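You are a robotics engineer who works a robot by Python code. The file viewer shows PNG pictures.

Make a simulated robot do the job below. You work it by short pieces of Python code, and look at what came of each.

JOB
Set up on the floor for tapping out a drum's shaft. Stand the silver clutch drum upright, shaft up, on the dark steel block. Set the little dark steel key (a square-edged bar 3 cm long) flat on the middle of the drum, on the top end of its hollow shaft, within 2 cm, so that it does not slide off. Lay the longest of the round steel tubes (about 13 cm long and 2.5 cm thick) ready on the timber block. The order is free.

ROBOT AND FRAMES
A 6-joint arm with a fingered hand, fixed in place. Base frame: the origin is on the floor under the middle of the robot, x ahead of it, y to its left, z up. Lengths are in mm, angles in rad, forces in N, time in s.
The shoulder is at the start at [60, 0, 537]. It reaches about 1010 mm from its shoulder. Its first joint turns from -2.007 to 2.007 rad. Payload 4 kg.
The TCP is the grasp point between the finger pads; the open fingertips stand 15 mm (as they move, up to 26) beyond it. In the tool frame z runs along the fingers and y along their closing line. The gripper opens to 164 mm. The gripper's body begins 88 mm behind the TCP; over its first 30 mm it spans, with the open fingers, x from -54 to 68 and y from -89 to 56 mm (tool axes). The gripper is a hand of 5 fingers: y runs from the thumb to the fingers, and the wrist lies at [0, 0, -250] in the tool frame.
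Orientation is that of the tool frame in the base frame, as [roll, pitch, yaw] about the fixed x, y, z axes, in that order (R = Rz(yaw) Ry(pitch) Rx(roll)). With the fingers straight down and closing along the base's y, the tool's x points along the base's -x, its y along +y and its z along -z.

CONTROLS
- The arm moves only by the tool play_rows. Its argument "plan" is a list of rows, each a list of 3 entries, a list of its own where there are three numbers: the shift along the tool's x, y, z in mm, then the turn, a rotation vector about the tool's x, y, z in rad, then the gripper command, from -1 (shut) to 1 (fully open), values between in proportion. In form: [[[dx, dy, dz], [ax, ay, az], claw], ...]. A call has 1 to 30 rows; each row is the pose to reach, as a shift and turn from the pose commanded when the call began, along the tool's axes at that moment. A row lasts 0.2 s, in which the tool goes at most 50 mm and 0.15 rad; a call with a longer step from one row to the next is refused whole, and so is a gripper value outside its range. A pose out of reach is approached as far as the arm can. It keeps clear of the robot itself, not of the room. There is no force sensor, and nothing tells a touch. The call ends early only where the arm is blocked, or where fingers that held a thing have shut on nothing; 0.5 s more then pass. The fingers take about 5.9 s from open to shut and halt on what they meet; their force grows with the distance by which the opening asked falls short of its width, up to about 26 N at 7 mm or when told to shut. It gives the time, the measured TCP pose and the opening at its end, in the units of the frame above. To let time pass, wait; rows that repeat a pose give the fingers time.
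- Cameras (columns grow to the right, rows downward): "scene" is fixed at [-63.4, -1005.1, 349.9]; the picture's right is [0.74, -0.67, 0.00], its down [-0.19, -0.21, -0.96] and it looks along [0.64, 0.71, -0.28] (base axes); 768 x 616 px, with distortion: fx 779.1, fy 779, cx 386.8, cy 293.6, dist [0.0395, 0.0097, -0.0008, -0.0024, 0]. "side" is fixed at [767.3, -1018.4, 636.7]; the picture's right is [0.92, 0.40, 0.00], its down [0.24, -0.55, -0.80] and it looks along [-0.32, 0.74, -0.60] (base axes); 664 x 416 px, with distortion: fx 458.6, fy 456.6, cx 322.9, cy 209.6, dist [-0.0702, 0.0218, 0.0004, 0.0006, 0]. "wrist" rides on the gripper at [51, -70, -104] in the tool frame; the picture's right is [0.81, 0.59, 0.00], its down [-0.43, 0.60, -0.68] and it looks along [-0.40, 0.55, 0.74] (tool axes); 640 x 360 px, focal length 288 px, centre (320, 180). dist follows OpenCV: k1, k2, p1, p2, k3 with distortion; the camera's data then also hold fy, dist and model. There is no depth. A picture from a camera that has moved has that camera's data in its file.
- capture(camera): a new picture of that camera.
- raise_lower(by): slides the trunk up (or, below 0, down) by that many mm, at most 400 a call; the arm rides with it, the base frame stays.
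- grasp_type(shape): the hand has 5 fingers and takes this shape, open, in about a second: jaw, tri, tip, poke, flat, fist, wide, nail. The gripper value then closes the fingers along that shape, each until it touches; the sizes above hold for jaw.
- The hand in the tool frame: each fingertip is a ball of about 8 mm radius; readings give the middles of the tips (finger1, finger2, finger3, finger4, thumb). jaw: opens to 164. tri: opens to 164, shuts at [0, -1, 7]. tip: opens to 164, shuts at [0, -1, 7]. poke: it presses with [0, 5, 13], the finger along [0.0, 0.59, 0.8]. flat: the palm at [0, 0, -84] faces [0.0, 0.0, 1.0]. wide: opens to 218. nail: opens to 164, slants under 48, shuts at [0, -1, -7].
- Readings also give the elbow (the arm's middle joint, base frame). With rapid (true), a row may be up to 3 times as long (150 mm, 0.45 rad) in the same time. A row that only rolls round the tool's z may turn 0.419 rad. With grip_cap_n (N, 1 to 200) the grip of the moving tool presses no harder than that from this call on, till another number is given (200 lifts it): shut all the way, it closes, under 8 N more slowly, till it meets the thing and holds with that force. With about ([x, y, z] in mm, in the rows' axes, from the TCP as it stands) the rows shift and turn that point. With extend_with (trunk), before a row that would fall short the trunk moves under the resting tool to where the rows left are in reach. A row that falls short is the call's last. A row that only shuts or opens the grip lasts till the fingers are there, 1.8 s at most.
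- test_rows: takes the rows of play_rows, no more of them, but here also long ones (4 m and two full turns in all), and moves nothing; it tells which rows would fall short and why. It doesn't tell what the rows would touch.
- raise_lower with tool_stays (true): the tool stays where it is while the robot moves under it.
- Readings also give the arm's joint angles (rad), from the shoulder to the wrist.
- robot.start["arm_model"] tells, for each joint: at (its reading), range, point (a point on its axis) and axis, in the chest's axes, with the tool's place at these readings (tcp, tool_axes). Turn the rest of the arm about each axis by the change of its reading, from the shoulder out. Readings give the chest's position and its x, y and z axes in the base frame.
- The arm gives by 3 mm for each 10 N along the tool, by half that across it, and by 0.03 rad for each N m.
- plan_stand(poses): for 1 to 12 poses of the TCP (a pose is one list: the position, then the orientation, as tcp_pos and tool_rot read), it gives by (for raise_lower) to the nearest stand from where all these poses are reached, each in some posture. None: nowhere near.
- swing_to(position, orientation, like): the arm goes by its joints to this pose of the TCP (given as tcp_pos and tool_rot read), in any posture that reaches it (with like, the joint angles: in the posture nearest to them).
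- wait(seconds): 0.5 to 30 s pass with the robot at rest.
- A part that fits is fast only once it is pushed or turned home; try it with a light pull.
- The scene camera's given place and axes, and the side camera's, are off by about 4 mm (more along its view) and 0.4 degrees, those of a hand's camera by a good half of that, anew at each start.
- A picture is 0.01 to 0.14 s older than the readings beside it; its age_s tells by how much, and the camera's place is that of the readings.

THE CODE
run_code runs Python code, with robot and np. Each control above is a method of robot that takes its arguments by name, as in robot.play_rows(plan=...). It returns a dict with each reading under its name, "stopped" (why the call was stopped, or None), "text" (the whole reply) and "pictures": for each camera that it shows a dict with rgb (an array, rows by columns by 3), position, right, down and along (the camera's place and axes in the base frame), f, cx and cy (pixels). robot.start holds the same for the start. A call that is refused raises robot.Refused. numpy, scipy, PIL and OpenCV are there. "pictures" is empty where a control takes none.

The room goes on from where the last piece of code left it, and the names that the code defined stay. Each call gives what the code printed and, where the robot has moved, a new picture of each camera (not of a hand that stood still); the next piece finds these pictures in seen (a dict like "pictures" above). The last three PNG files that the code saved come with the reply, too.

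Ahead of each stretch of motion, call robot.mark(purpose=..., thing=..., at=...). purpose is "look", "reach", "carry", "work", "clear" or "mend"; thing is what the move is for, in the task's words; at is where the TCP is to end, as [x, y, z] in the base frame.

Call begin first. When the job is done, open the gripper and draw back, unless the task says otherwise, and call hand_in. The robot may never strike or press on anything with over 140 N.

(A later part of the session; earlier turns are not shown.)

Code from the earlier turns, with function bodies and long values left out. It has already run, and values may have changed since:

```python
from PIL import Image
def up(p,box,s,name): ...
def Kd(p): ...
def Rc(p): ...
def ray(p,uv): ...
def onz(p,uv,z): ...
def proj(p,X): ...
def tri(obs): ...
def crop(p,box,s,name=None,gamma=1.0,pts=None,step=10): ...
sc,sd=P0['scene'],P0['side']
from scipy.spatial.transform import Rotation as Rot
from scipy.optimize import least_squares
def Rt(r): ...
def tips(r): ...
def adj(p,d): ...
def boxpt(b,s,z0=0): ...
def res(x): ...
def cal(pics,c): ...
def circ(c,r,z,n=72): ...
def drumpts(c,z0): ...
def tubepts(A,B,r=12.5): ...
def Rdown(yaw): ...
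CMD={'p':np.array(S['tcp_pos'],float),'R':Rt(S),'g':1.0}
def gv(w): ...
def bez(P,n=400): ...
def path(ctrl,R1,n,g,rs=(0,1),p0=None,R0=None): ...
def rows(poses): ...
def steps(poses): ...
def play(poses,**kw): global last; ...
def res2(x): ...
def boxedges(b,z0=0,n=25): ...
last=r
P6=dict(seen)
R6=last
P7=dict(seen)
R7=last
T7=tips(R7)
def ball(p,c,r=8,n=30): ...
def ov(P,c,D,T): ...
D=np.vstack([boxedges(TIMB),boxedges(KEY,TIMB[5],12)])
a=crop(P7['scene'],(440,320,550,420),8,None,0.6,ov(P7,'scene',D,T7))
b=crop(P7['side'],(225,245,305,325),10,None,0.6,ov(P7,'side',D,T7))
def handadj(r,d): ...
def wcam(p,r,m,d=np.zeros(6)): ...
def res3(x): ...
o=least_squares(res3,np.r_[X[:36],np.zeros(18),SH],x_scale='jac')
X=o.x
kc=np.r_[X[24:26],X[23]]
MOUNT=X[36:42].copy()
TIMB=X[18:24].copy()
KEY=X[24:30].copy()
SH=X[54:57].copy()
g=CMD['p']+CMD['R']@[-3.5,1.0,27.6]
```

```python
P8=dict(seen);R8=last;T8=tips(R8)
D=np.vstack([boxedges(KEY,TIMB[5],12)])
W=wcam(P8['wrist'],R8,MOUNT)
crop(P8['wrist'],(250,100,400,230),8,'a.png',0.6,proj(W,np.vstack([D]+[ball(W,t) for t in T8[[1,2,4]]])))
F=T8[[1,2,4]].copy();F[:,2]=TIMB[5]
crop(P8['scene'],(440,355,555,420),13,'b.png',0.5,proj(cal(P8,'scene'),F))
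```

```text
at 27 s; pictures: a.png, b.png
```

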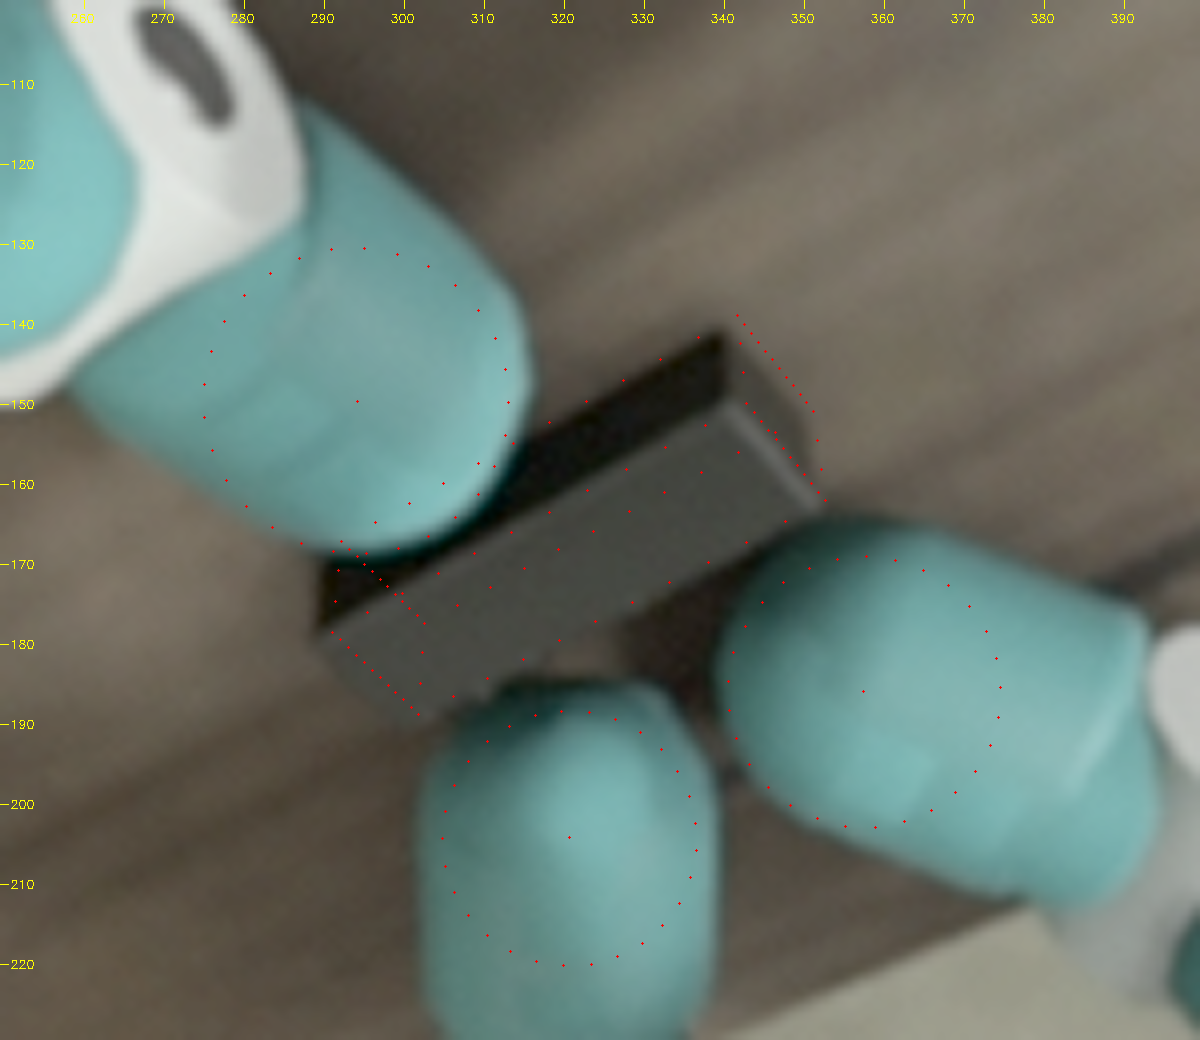

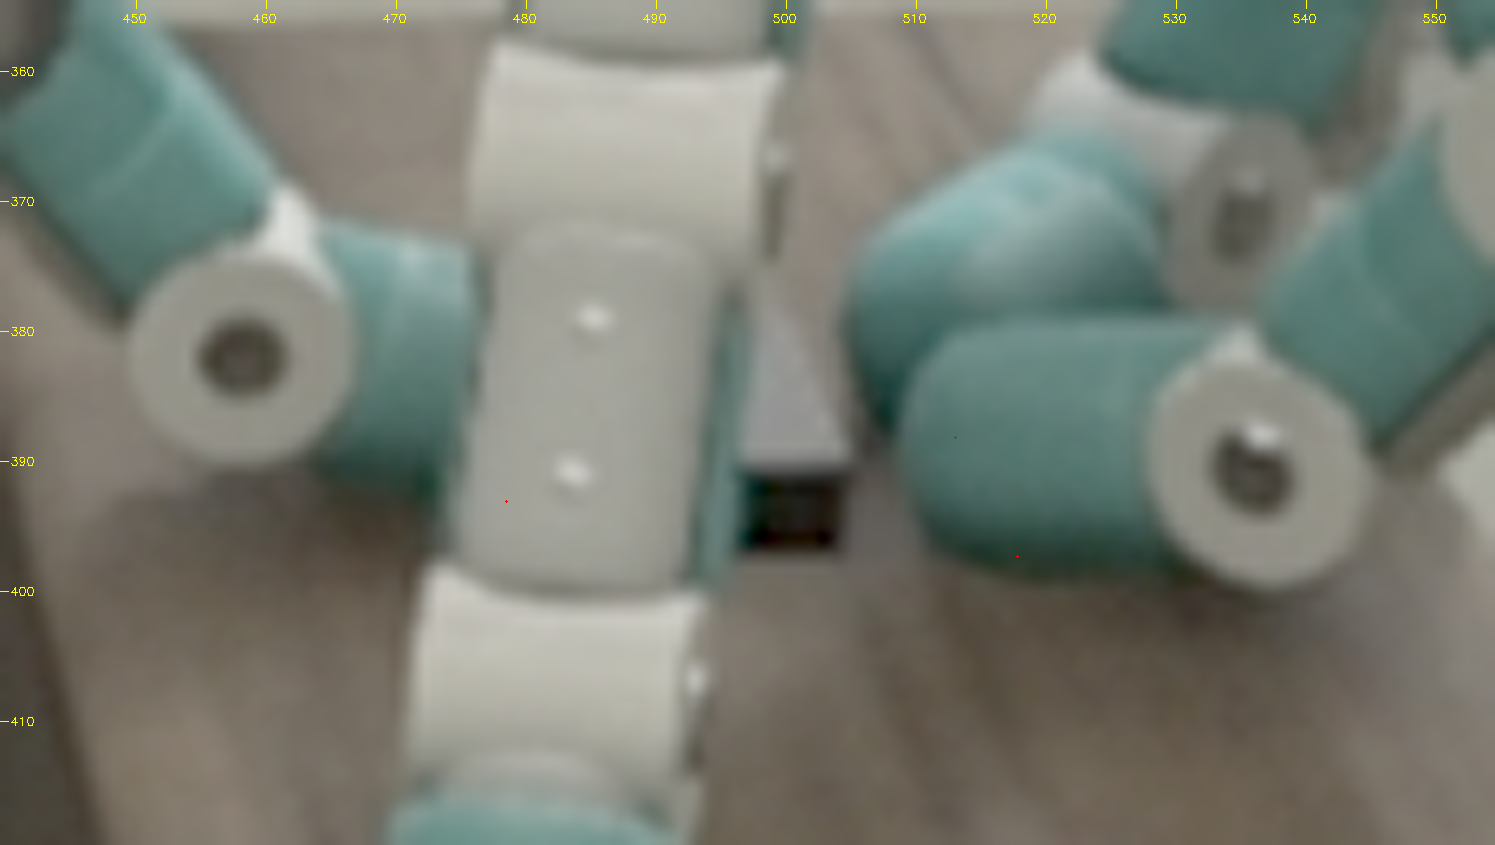

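```python
r=play([(CMD['p'],CMD['R'],-1.0)],grip_cap_n=5)
```

```text
t: 28.0
tcp_pos: [455.3, -568.5, 59.7]
tool_rot: [-3.141, -0.001, 0.88]
grip_width: 9.7
shape: nail
fingertips: [[105.3, -34.3, -4.8], [7.1, 9.5, -8.1], [-7.6, 9.6, -8.3], [-104.7, -33.9, -3.7], [0.1, -11.7, -7.8]]
joint angles: [0.963, 1.459, 0.0, 0.801, 0.003, 0.883, -0.274]
elbow: [264.4, -290.5, 537.1]
joints allow a turn about the tool's z of: [3.142, -2.618]
trunk travel left (down, up): [-65.0, 925.0]
chest position: [0.7, -1.7, 537.2]
chest axes: [[1.0, 0.0, -0.001], [0.0, 1.0, 0.0012], [0.001, -0.0012, 1.0]]
cmd [ 455.044 -568.665   58.004]
at 28 s; pictures: scene, wrist, side
```

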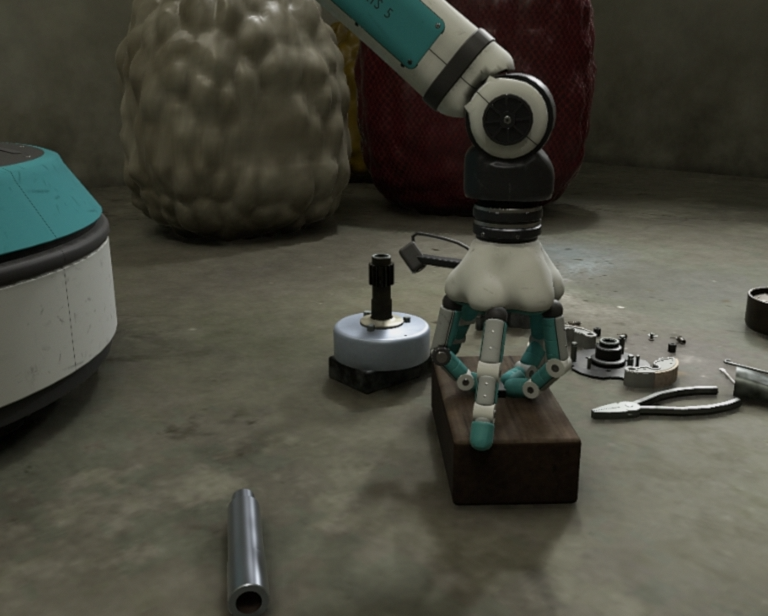

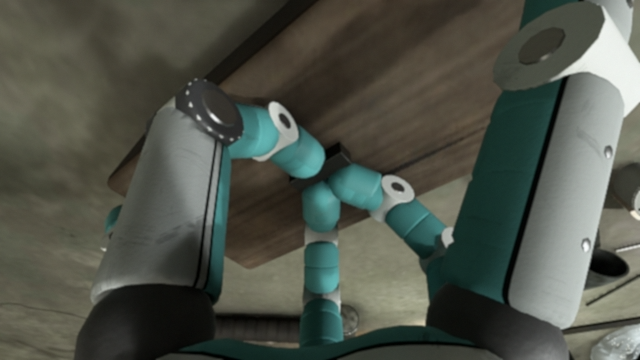

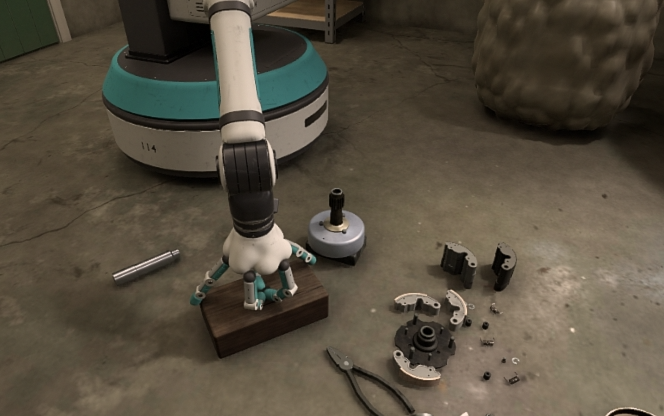

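```python
P9=dict(seen);R9=last
robot.mark(purpose='carry',thing='little dark steel key',at=[float(SH[0]),float(SH[1]),float(SH[2]+1)])
p0=CMD['p'].copy()
r=play([(p0+[0,0,z],CMD['R'],-1.0) for z in(5,13,21,28)])
```

```text
t: 29.2
tcp_pos: [456.4, -567.9, 86.4]
tool_rot: [-3.139, -0.001, 0.88]
grip_width: 9.5
shape: nail
fingertips: [[94.2, -29.7, 2.1], [7.1, 9.5, -8.1], [-7.6, 9.6, -8.3], [-94.5, -30.3, 3.0], [0.1, -11.7, -7.8]]
joint angles: [0.963, 1.388, 0.0, 0.867, 0.002, 0.888, -0.274]
elbow: [260.6, -291.3, 563.4]
joints allow a turn about the tool's z of: [3.142, -2.618]
trunk travel left (down, up): [-65.0, 925.0]
chest position: [0.8, -1.8, 537.2]
chest axes: [[1.0, 0.0, -0.0012], [0.0, 1.0, 0.0014], [0.0012, -0.0014, 1.0]]
cmd [ 455.044 -568.665   86.004]
at 29 s; pictures: scene, wrist, side
```

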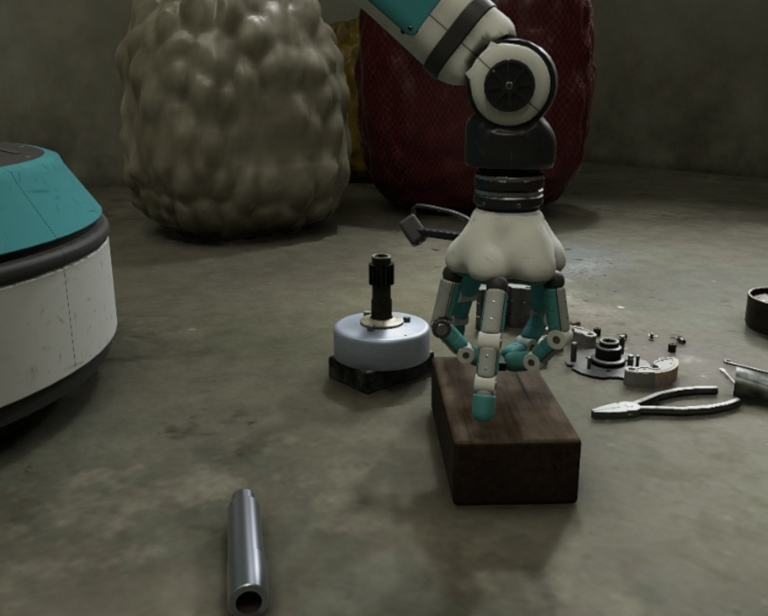

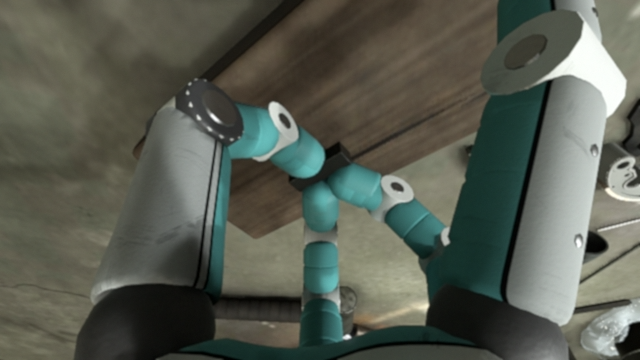

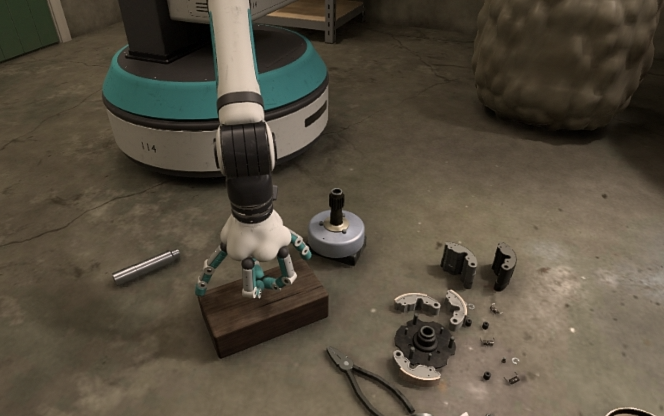

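```python
P10=dict(seen);R10=last
Kt=(boxedges(KEY,TIMB[5],12)-R8['tcp_pos'])@Rt(R8)
print('key in tool, min/max',Kt.min(0),Kt.max(0))
def keyov(P,r): return proj(wcam(P['wrist'],r,MOUNT),Kt@Rt(r).T+r['tcp_pos'])
a=crop(P9['wrist'],(275,120,375,215),9,None,0.5,keyov(P9,R9));b=crop(P10['wrist'],(275,120,375,215),9,None,0.5,keyov(P10,R10))
Image.fromarray(np.hstack([a,b])).save('a.png')
a=crop(P10['scene'],(450,330,550,400),9,None,0.5);b=crop(P10['side'],(235,255,298,318),10,None,0.6)
Image.fromarray(np.hstack([a,b])).save('b.png')
```

```text
key in tool, min/max [-13.366  -5.791  -6.344] [15.489  2.876  1.969]
at 29 s; pictures: a.png, b.png
```

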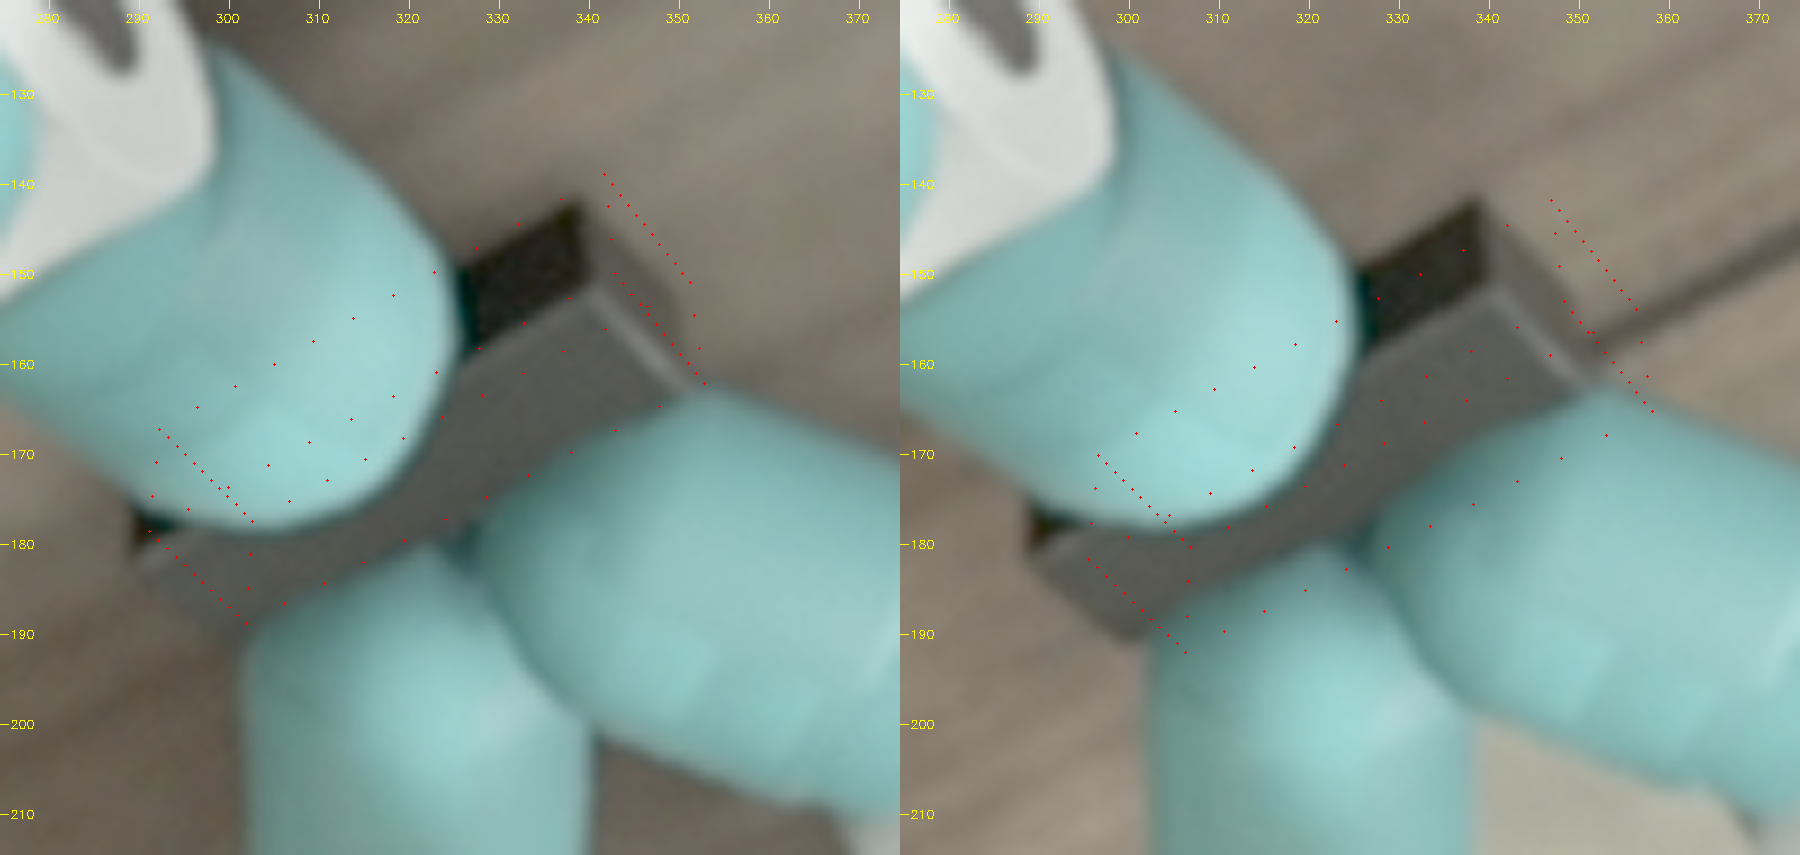

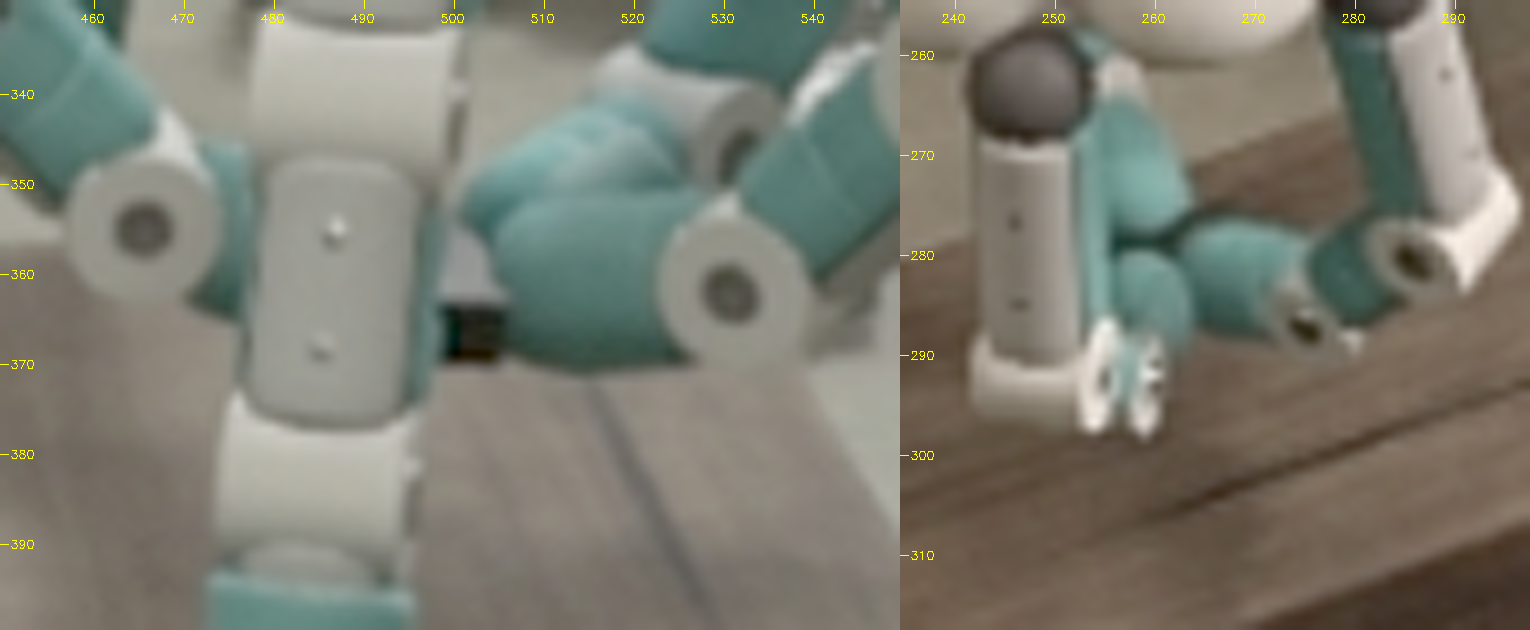

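```python
Rk=CMD['R'].copy();p0=CMD['p'].copy()
h=SH+[0,0,15]-Rk@[0.2,-1.3,0]
ps=path([p0+[0,0,100],p0+[5,25,155],h+[-6,-30,70],h+[0,0,50],h],Rk,19,-1.0)
cl=[]
for p,R,_ in ps:
    for t in([94,-30,3],[70,-23,15],[45,-15,18]):
        q=p+R@t; cl.append(np.hypot(max(0,np.linalg.norm(q[:2]-SH[:2])-14),max(0,q[2]-SH[2]))-9)
print(steps(ps),min(cl));assert min(cl)>12
robot.mark(purpose='carry',thing='little dark steel key',at=[float(h[0]),float(h[1]),float(SH[2]+1)])
r=play(ps)
```

```text
(np.float64(26.468369955558394), 0.0) 23.81040444576677
t: 33.2
tcp_pos: [500.4, -350.1, 157.9]
tool_rot: [-3.136, -0.002, 0.879]
grip_width: 9.5
shape: nail
fingertips: [[94.1, -30.1, 3.0], [7.1, 9.5, -8.1], [-7.6, 9.6, -8.3], [-94.4, -30.2, 3.1], [0.1, -11.7, -7.8]]
joint angles: [0.672, 0.915, 0.0, 1.628, 0.005, 0.602, 0.016]
elbow: [298.9, -191.5, 718.1]
joints allow a turn about the tool's z of: [2.967, -2.967]
trunk travel left (down, up): [-65.0, 925.0]
chest position: [0.9, -1.4, 537.2]
chest axes: [[1.0, 0.0, -0.0015], [0.0, 1.0, 0.0007], [0.0015, -0.0007, 1.0]]
cmd [ 500.412 -351.393  158.847]
at 33 s; pictures: scene, wrist, side
```

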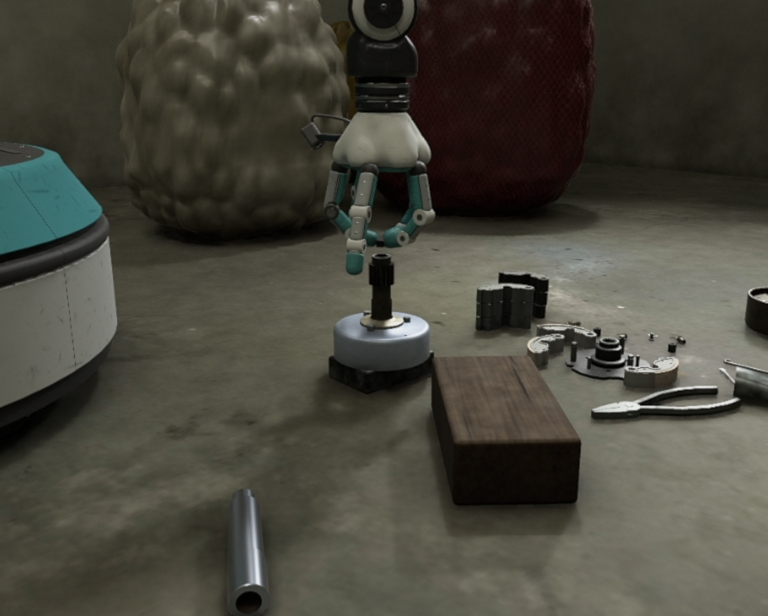

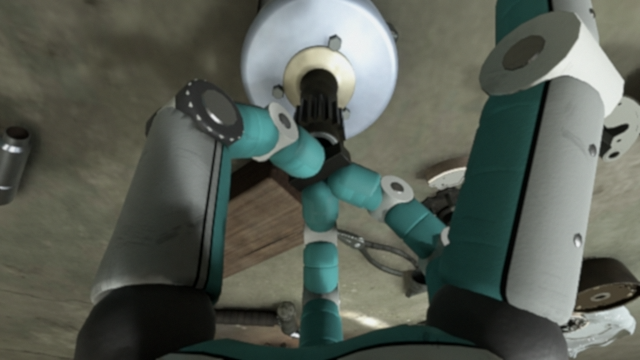

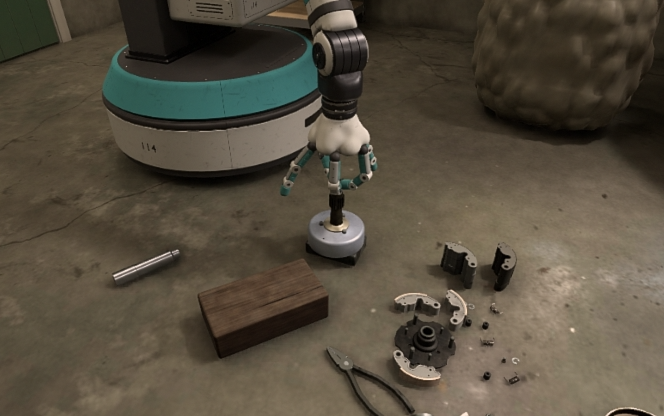

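```python
P11=dict(seen);R11=last
# tool pose that belongs to a wrist picture
Rw=Rt(R8).T@Rc(P8['wrist']).T; tw=Rt(R8).T@(P8['wrist']['position']-R8['tcp_pos'])
def toolpose(P):
    R=Rc(P['wrist']).T@Rw.T; return P['wrist']['position']-R@tw,R
p,R=toolpose(P11);print(tw,p,'shaft in tool',R.T@(SH-p))
Kt2=Kt+[-1.0,0,0]
W=wcam(P11['wrist'],R11,MOUNT)
D=np.vstack([circ(SH,10.8,SH[2],50),circ(SH,7.6,SH[2],40),circ(SH,13.8,SH[2]-8.5,50),circ(SH,13.8,SH[2]-33.5,50),circ(SH,11.3,SH[2]-72.6,50),Kt2@R.T+p])
crop(P11['wrist'],(265,55,385,205),7,'a.png',0.5,proj(W,D))
a=crop(P11['scene'],(355,220,410,275),14,None,0.5,proj(cal(P11,'scene'),Kt2@R.T+p),step=5);b=crop(P11['scene'],(355,220,410,275),14,None,0.5,step=5)
Image.fromarray(np.hstack([a,b])).save('b.png')
```

```text
[  49.6    -70.301 -105.209] [ 500.742 -349.619  156.997] shaft in tool [-1.388 -0.318 13.15 ]
at 33 s; pictures: a.png, b.png
```

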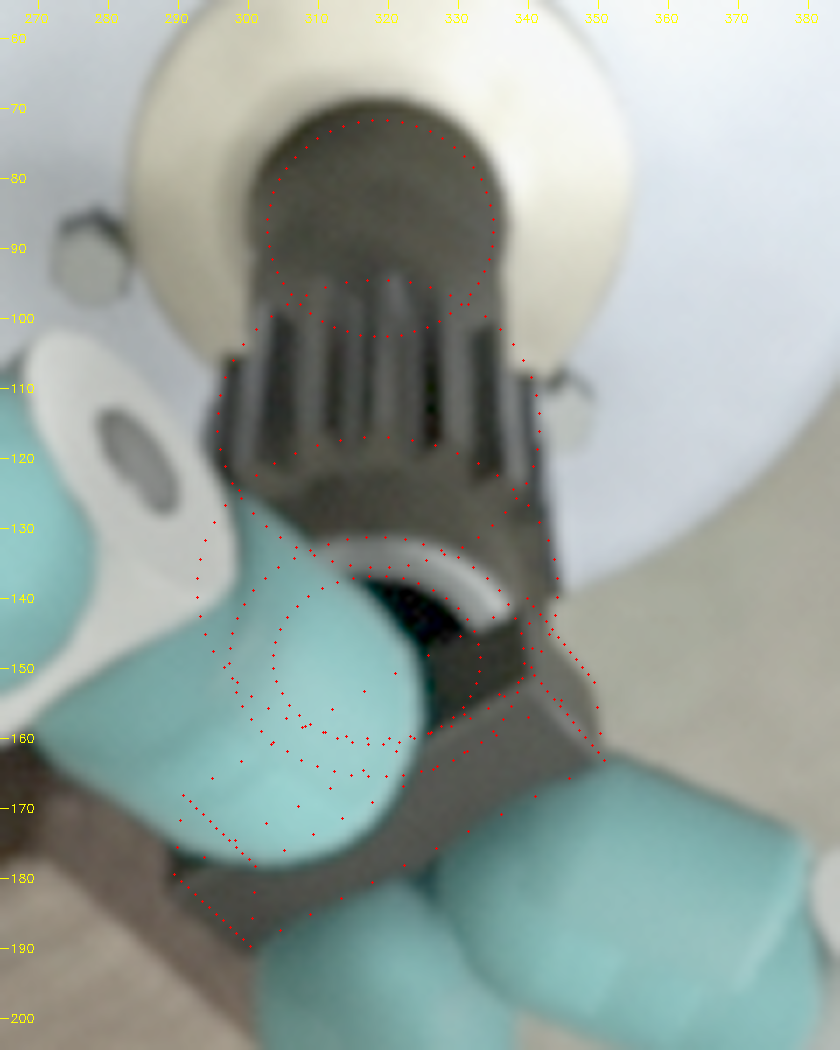

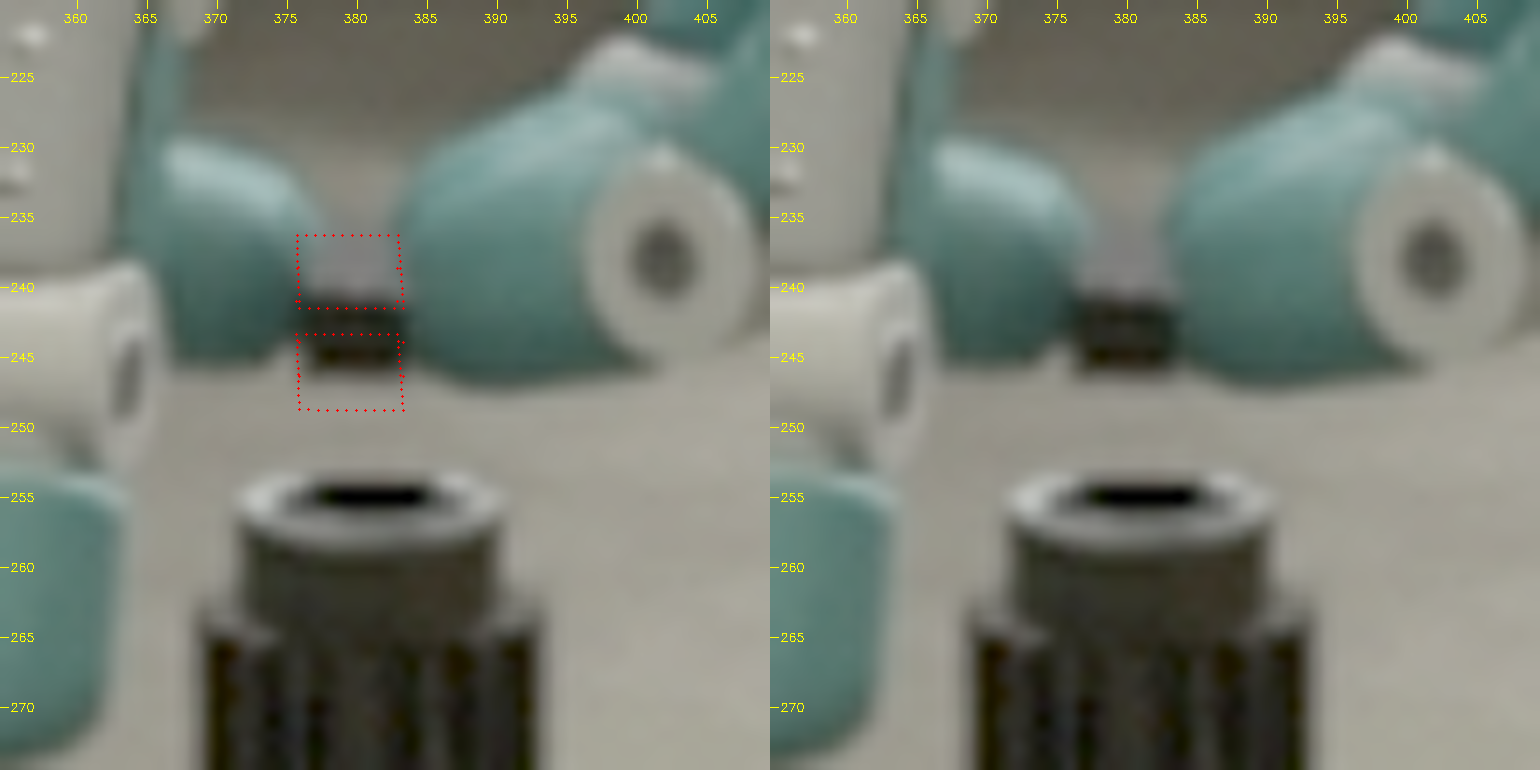

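```python
g=CMD['p']+CMD['R']@[-1.0,1.0,13.7]
robot.mark(purpose='carry',thing='little dark steel key',at=g.tolist())
r=play(path([g+[0,0,7],g],CMD['R'],7,-1.0))
```

```text
t: 34.8
tcp_pos: [499.0, -352.9, 146.7]
tool_rot: [-3.137, -0.002, 0.879]
grip_width: 9.5
shape: nail
fingertips: [[94.1, -30.1, 3.0], [7.1, 9.5, -8.1], [-6.8, 9.3, -8.0], [-94.4, -30.2, 3.1], [-0.5, -12.2, -7.8]]
joint angles: [0.677, 0.941, 0.0, 1.616, 0.005, 0.588, 0.01]
elbow: [302.6, -191.2, 711.8]
joints allow a turn about the tool's z of: [2.967, -2.967]
trunk travel left (down, up): [-65.0, 925.0]
chest position: [0.9, -1.4, 537.2]
chest axes: [[1.0, 0.0, -0.0015], [0.0, 1.0, 0.0007], [0.0015, -0.0007, 1.0]]
cmd [ 500.542 -352.802  145.147]
at 35 s; pictures: scene, wrist, side
```

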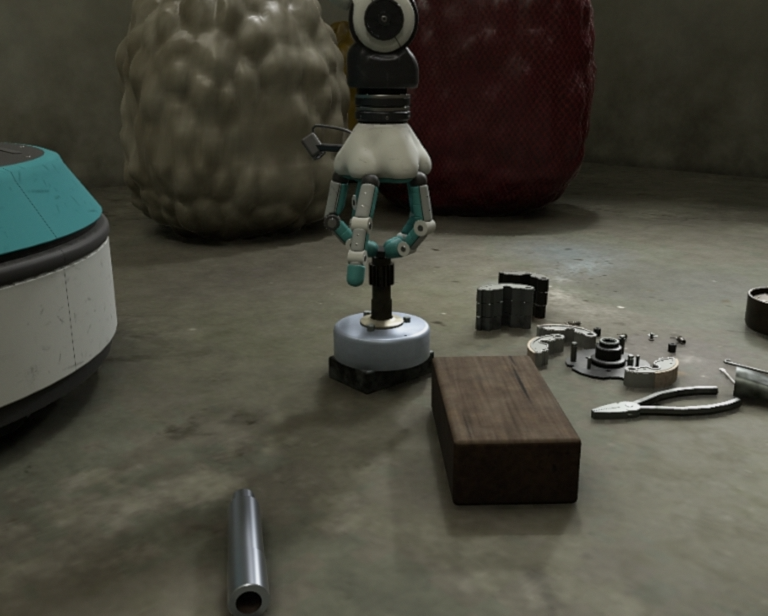

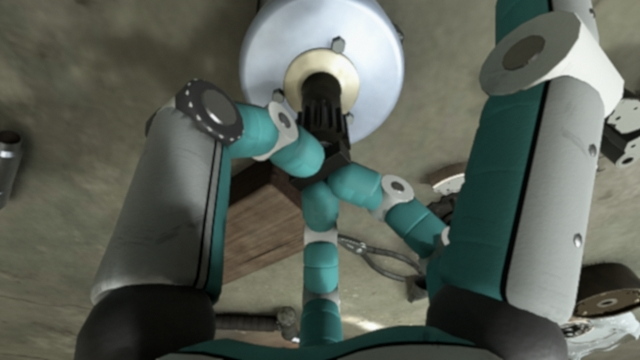

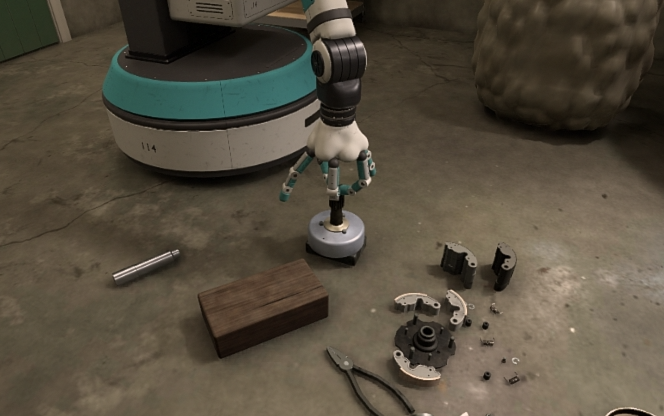

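```python
P12=dict(seen);R12=last
p,R=toolpose(P12);print(p,'shaft in tool',R.T@(SH-p))
W=wcam(P12['wrist'],R12,MOUNT)
D=np.vstack([circ(SH,10.8,SH[2],50),circ(SH,7.6,SH[2],40),circ(SH,13.8,SH[2]-33.5,50),circ(SH,12.3,SH[2]-72.6,50),Kt2@R.T+p])
crop(P12['wrist'],(265,55,385,205),7,'a.png',0.5,proj(W,D))
a=crop(P12['scene'],(355,225,410,280),14,None,0.5,step=5);b=crop(P12['side'],(310,165,365,220),14,None,0.5,step=5)
Image.fromarray(np.hstack([a,b])).save('b.png')
```

```text
[ 498.878 -353.306  145.689] shaft in tool [ 2.653 -1.327  1.851]
at 35 s; pictures: a.png, b.png
```

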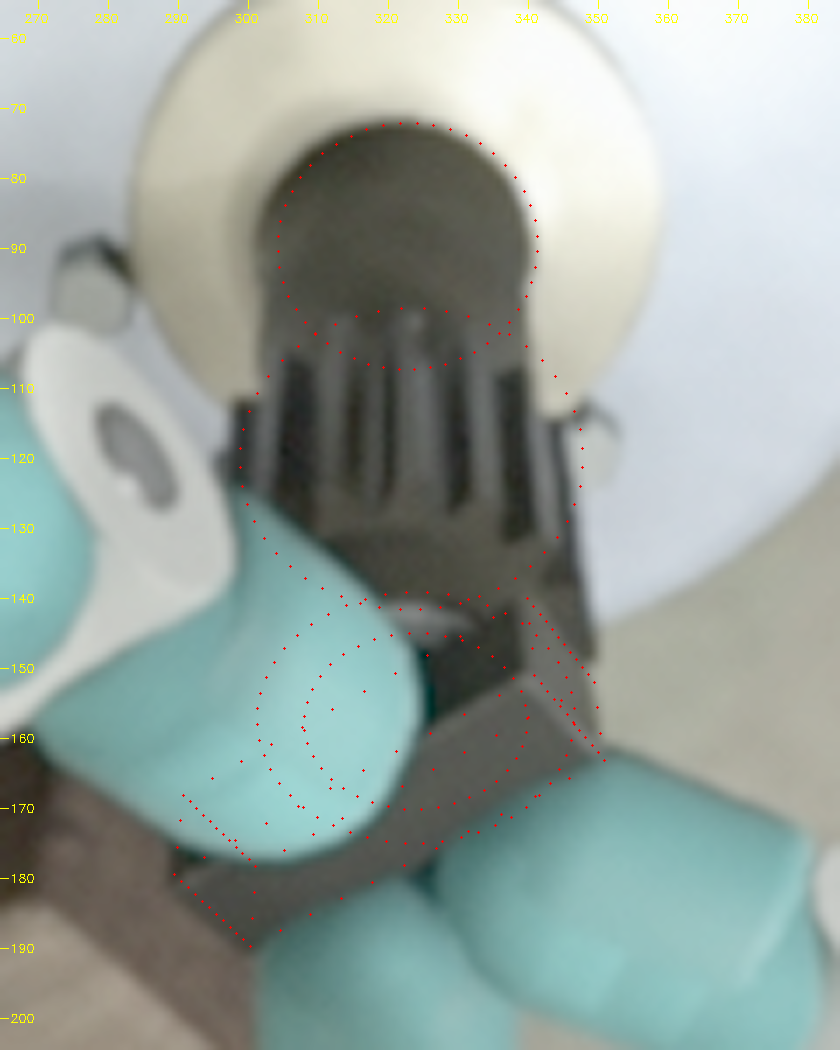

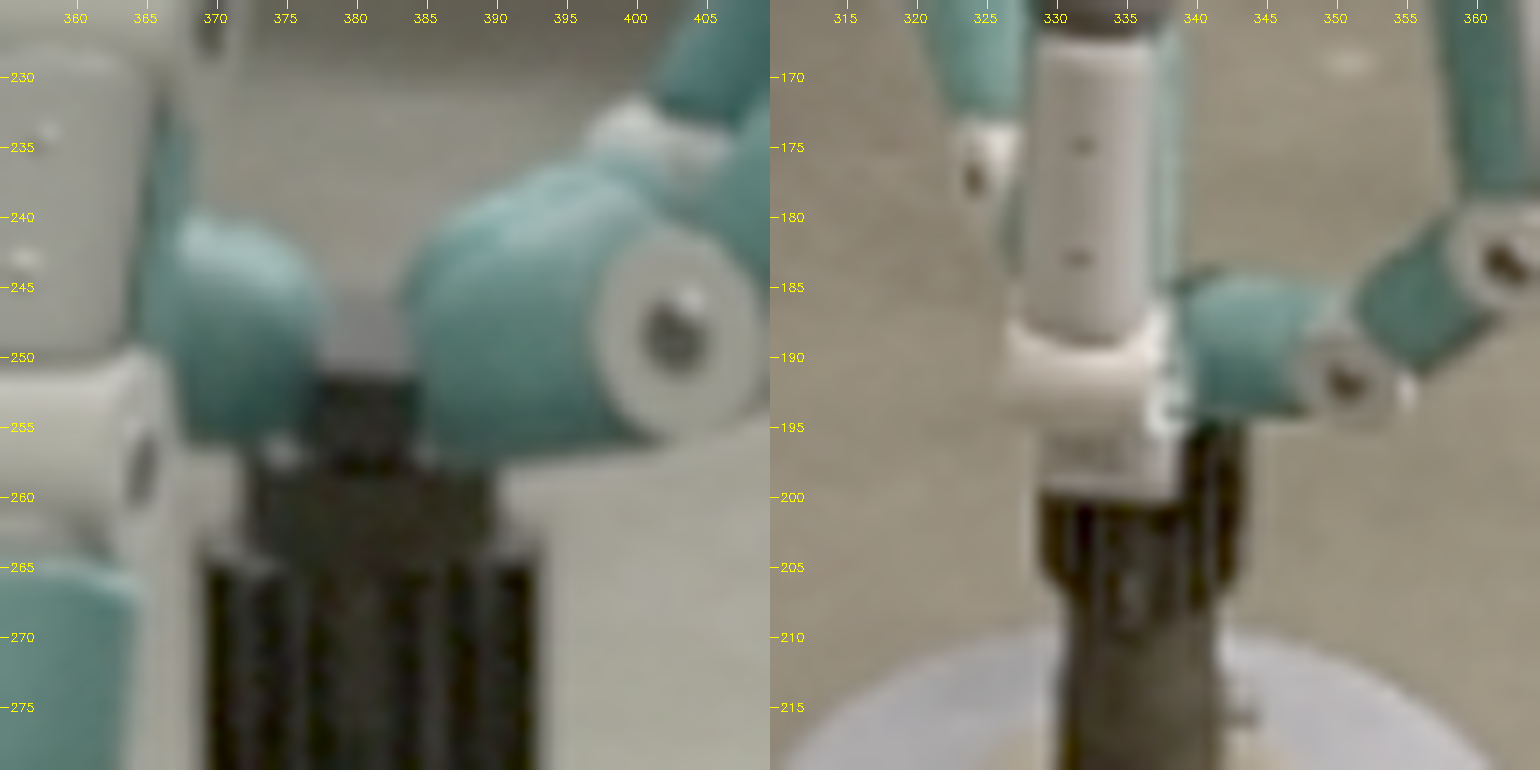

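```python
p0=CMD['p'].copy();Rk=CMD['R'].copy();g=p0+Rk@[0.8,0,1.6]
robot.mark(purpose='carry',thing='little dark steel key',at=g.tolist())
r=play([((p0+g)/2,Rk,-1.0),(g,Rk,-1.0)])
e=np.array([465,-378,200.])
robot.mark(purpose='clear',thing='little dark steel key',at=e.tolist())
r=play([(g,Rk,gv(24))])
assert r['grip_width']>18
r=play(path([g+[0,0,40],g+[0,0,55],e],Rdown(0.9),8,lambda t:gv(24 if t<0.55 else 45),rs=(0.5,1)),grip_cap_n=200)
```

```text
t: 35.3
tcp_pos: [500.8, -352.0, 145.9]
tool_rot: [-3.137, -0.002, 0.879]
grip_width: 9.6
shape: nail
fingertips: [[94.1, -30.1, 3.0], [7.1, 9.5, -8.1], [-6.8, 9.3, -8.0], [-94.4, -30.2, 3.1], [-0.1, -11.9, -8.5]]
joint angles: [0.675, 0.944, 0.0, 1.613, 0.003, 0.586, 0.012]
elbow: [298.2, -192.6, 713.3]
joints allow a turn about the tool's z of: [2.967, -2.967]
trunk travel left (down, up): [-65.0, 925.0]
chest position: [0.8, -1.3, 537.3]
chest axes: [[1.0, 0.0, -0.0014], [0.0, 1.0, 0.0006], [0.0014, -0.0006, 1.0]]
cmd [ 501.053 -352.186  143.547]
t: 36.8
tcp_pos: [500.0, -351.9, 144.7]
tool_rot: [-3.137, -0.002, 0.879]
grip_width: 24.9
shape: nail
fingertips: [[112.5, -36.0, -10.0], [11.3, 16.7, -6.9], [-11.9, 15.8, -7.1], [-111.1, -35.8, -9.0], [-0.2, -20.9, -6.9]]
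joint angles: [0.675, 0.946, 0.0, 1.613, 0.005, 0.586, 0.012]
elbow: [302.2, -192.6, 710.6]
joints allow a turn about the tool's z of: [2.967, -2.967]
trunk travel left (down, up): [-65.0, 925.0]
chest position: [0.9, -1.4, 537.2]
chest axes: [[1.0, 0.0, -0.0015], [0.0, 1.0, 0.0007], [0.0015, -0.0007, 1.0]]
cmd [ 501.053 -352.186  143.547]
t: 38.9
tcp_pos: [466.0, -378.5, 199.8]
tool_rot: [-3.139, -0.004, 0.895]
grip_width: 46.4
shape: nail
fingertips: [[112.6, -36.4, -10.7], [17.7, 23.4, -7.2], [-18.1, 24.1, -6.8], [-111.7, -35.8, -11.1], [-0.4, -31.1, -7.0]]
joint angles: [0.752, 0.81, 0.0, 1.691, 0.007, 0.642, -0.082]
elbow: [263.9, -197.1, 752.8]
joints allow a turn about the tool's z of: [2.967, -2.793]
trunk travel left (down, up): [-65.0, 925.0]
chest position: [0.8, -1.4, 537.2]
chest axes: [[1.0, 0.0, -0.0013], [0.0, 1.0, 0.0007], [0.0013, -0.0007, 1.0]]
cmd [ 465. -378.  200.]
at 39 s; pictures: scene, wrist, side
```

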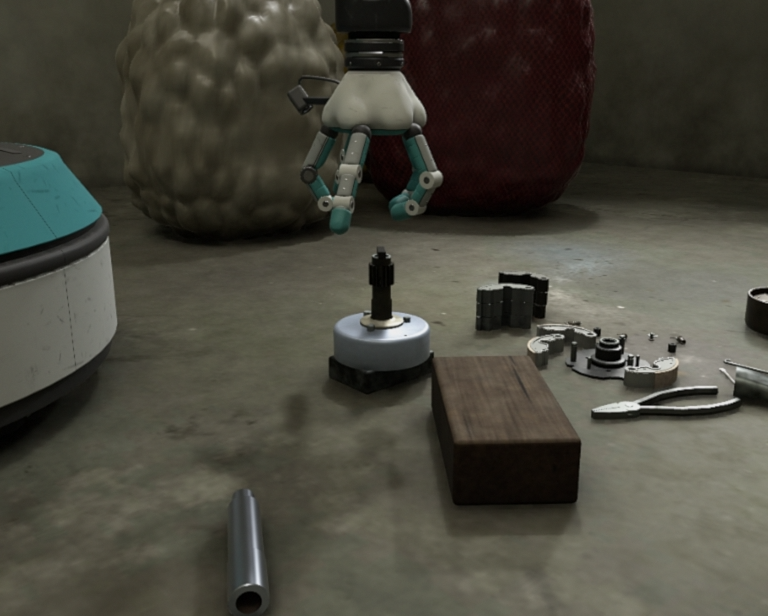

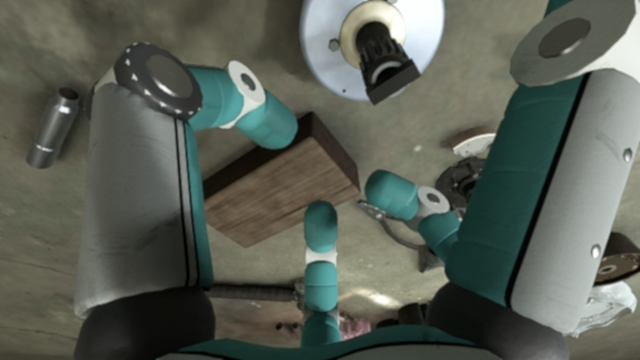

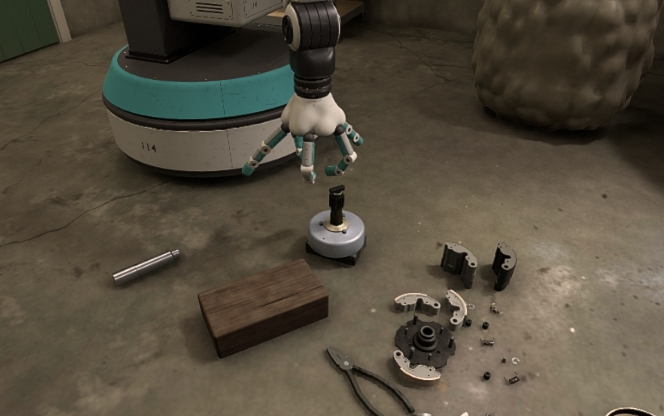

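```python
P13=dict(seen);R13=last;W=wcam(P13['wrist'],R13,MOUNT);s_,d_=cal(P13,'scene'),cal(P13,'side')
kb=boxedges([SH[0],SH[1],0.875,30,8.5,7],SH[2],14)
a=crop(P13['wrist'],(345,35,435,125),7,None,0.5,proj(W,np.vstack([kb,circ(SH,10.8,SH[2],50)])));b=crop(P13['side'],(315,170,360,215),14,None,0.5,proj(d_,kb[::3]));c=crop(P13['scene'],(358,232,403,277),14,None,0.5)
Image.fromarray(np.hstack([a,b,c])).save('a.png')
A=onz(s_,(248.3,601.8),12.8);B=onz(s_,(243.5,488.3),12+9.3)
print(A,B,onz(d_,(114.3,279),12.5),onz(d_,(178.7,253.2),12.5),np.linalg.norm((B-A)[:2]),np.arctan2(*(B-A)[1::-1]))
B[2]=12;D=tubepts(A,B)
a=crop(P13['scene'],(210,480,290,616),6,None,0.7,proj(s_,D));b=crop(P13['side'],(100,220,202,322),8,None,0.7,proj(d_,D));c=crop(P13['wrist'],(15,76,95,178),8,None,0.7,proj(W,D))
Image.fromarray(np.hstack([a,b,c])).save('b.png')
```

```text
[ 153.328 -616.424   12.8  ] [ 219.237 -503.255   21.3  ] [ 153.266 -614.381   12.5  ] [ 221.043 -504.252   12.5  ] 130.9623291708047 1.0434240768879124
at 39 s; pictures: a.png, b.png
```

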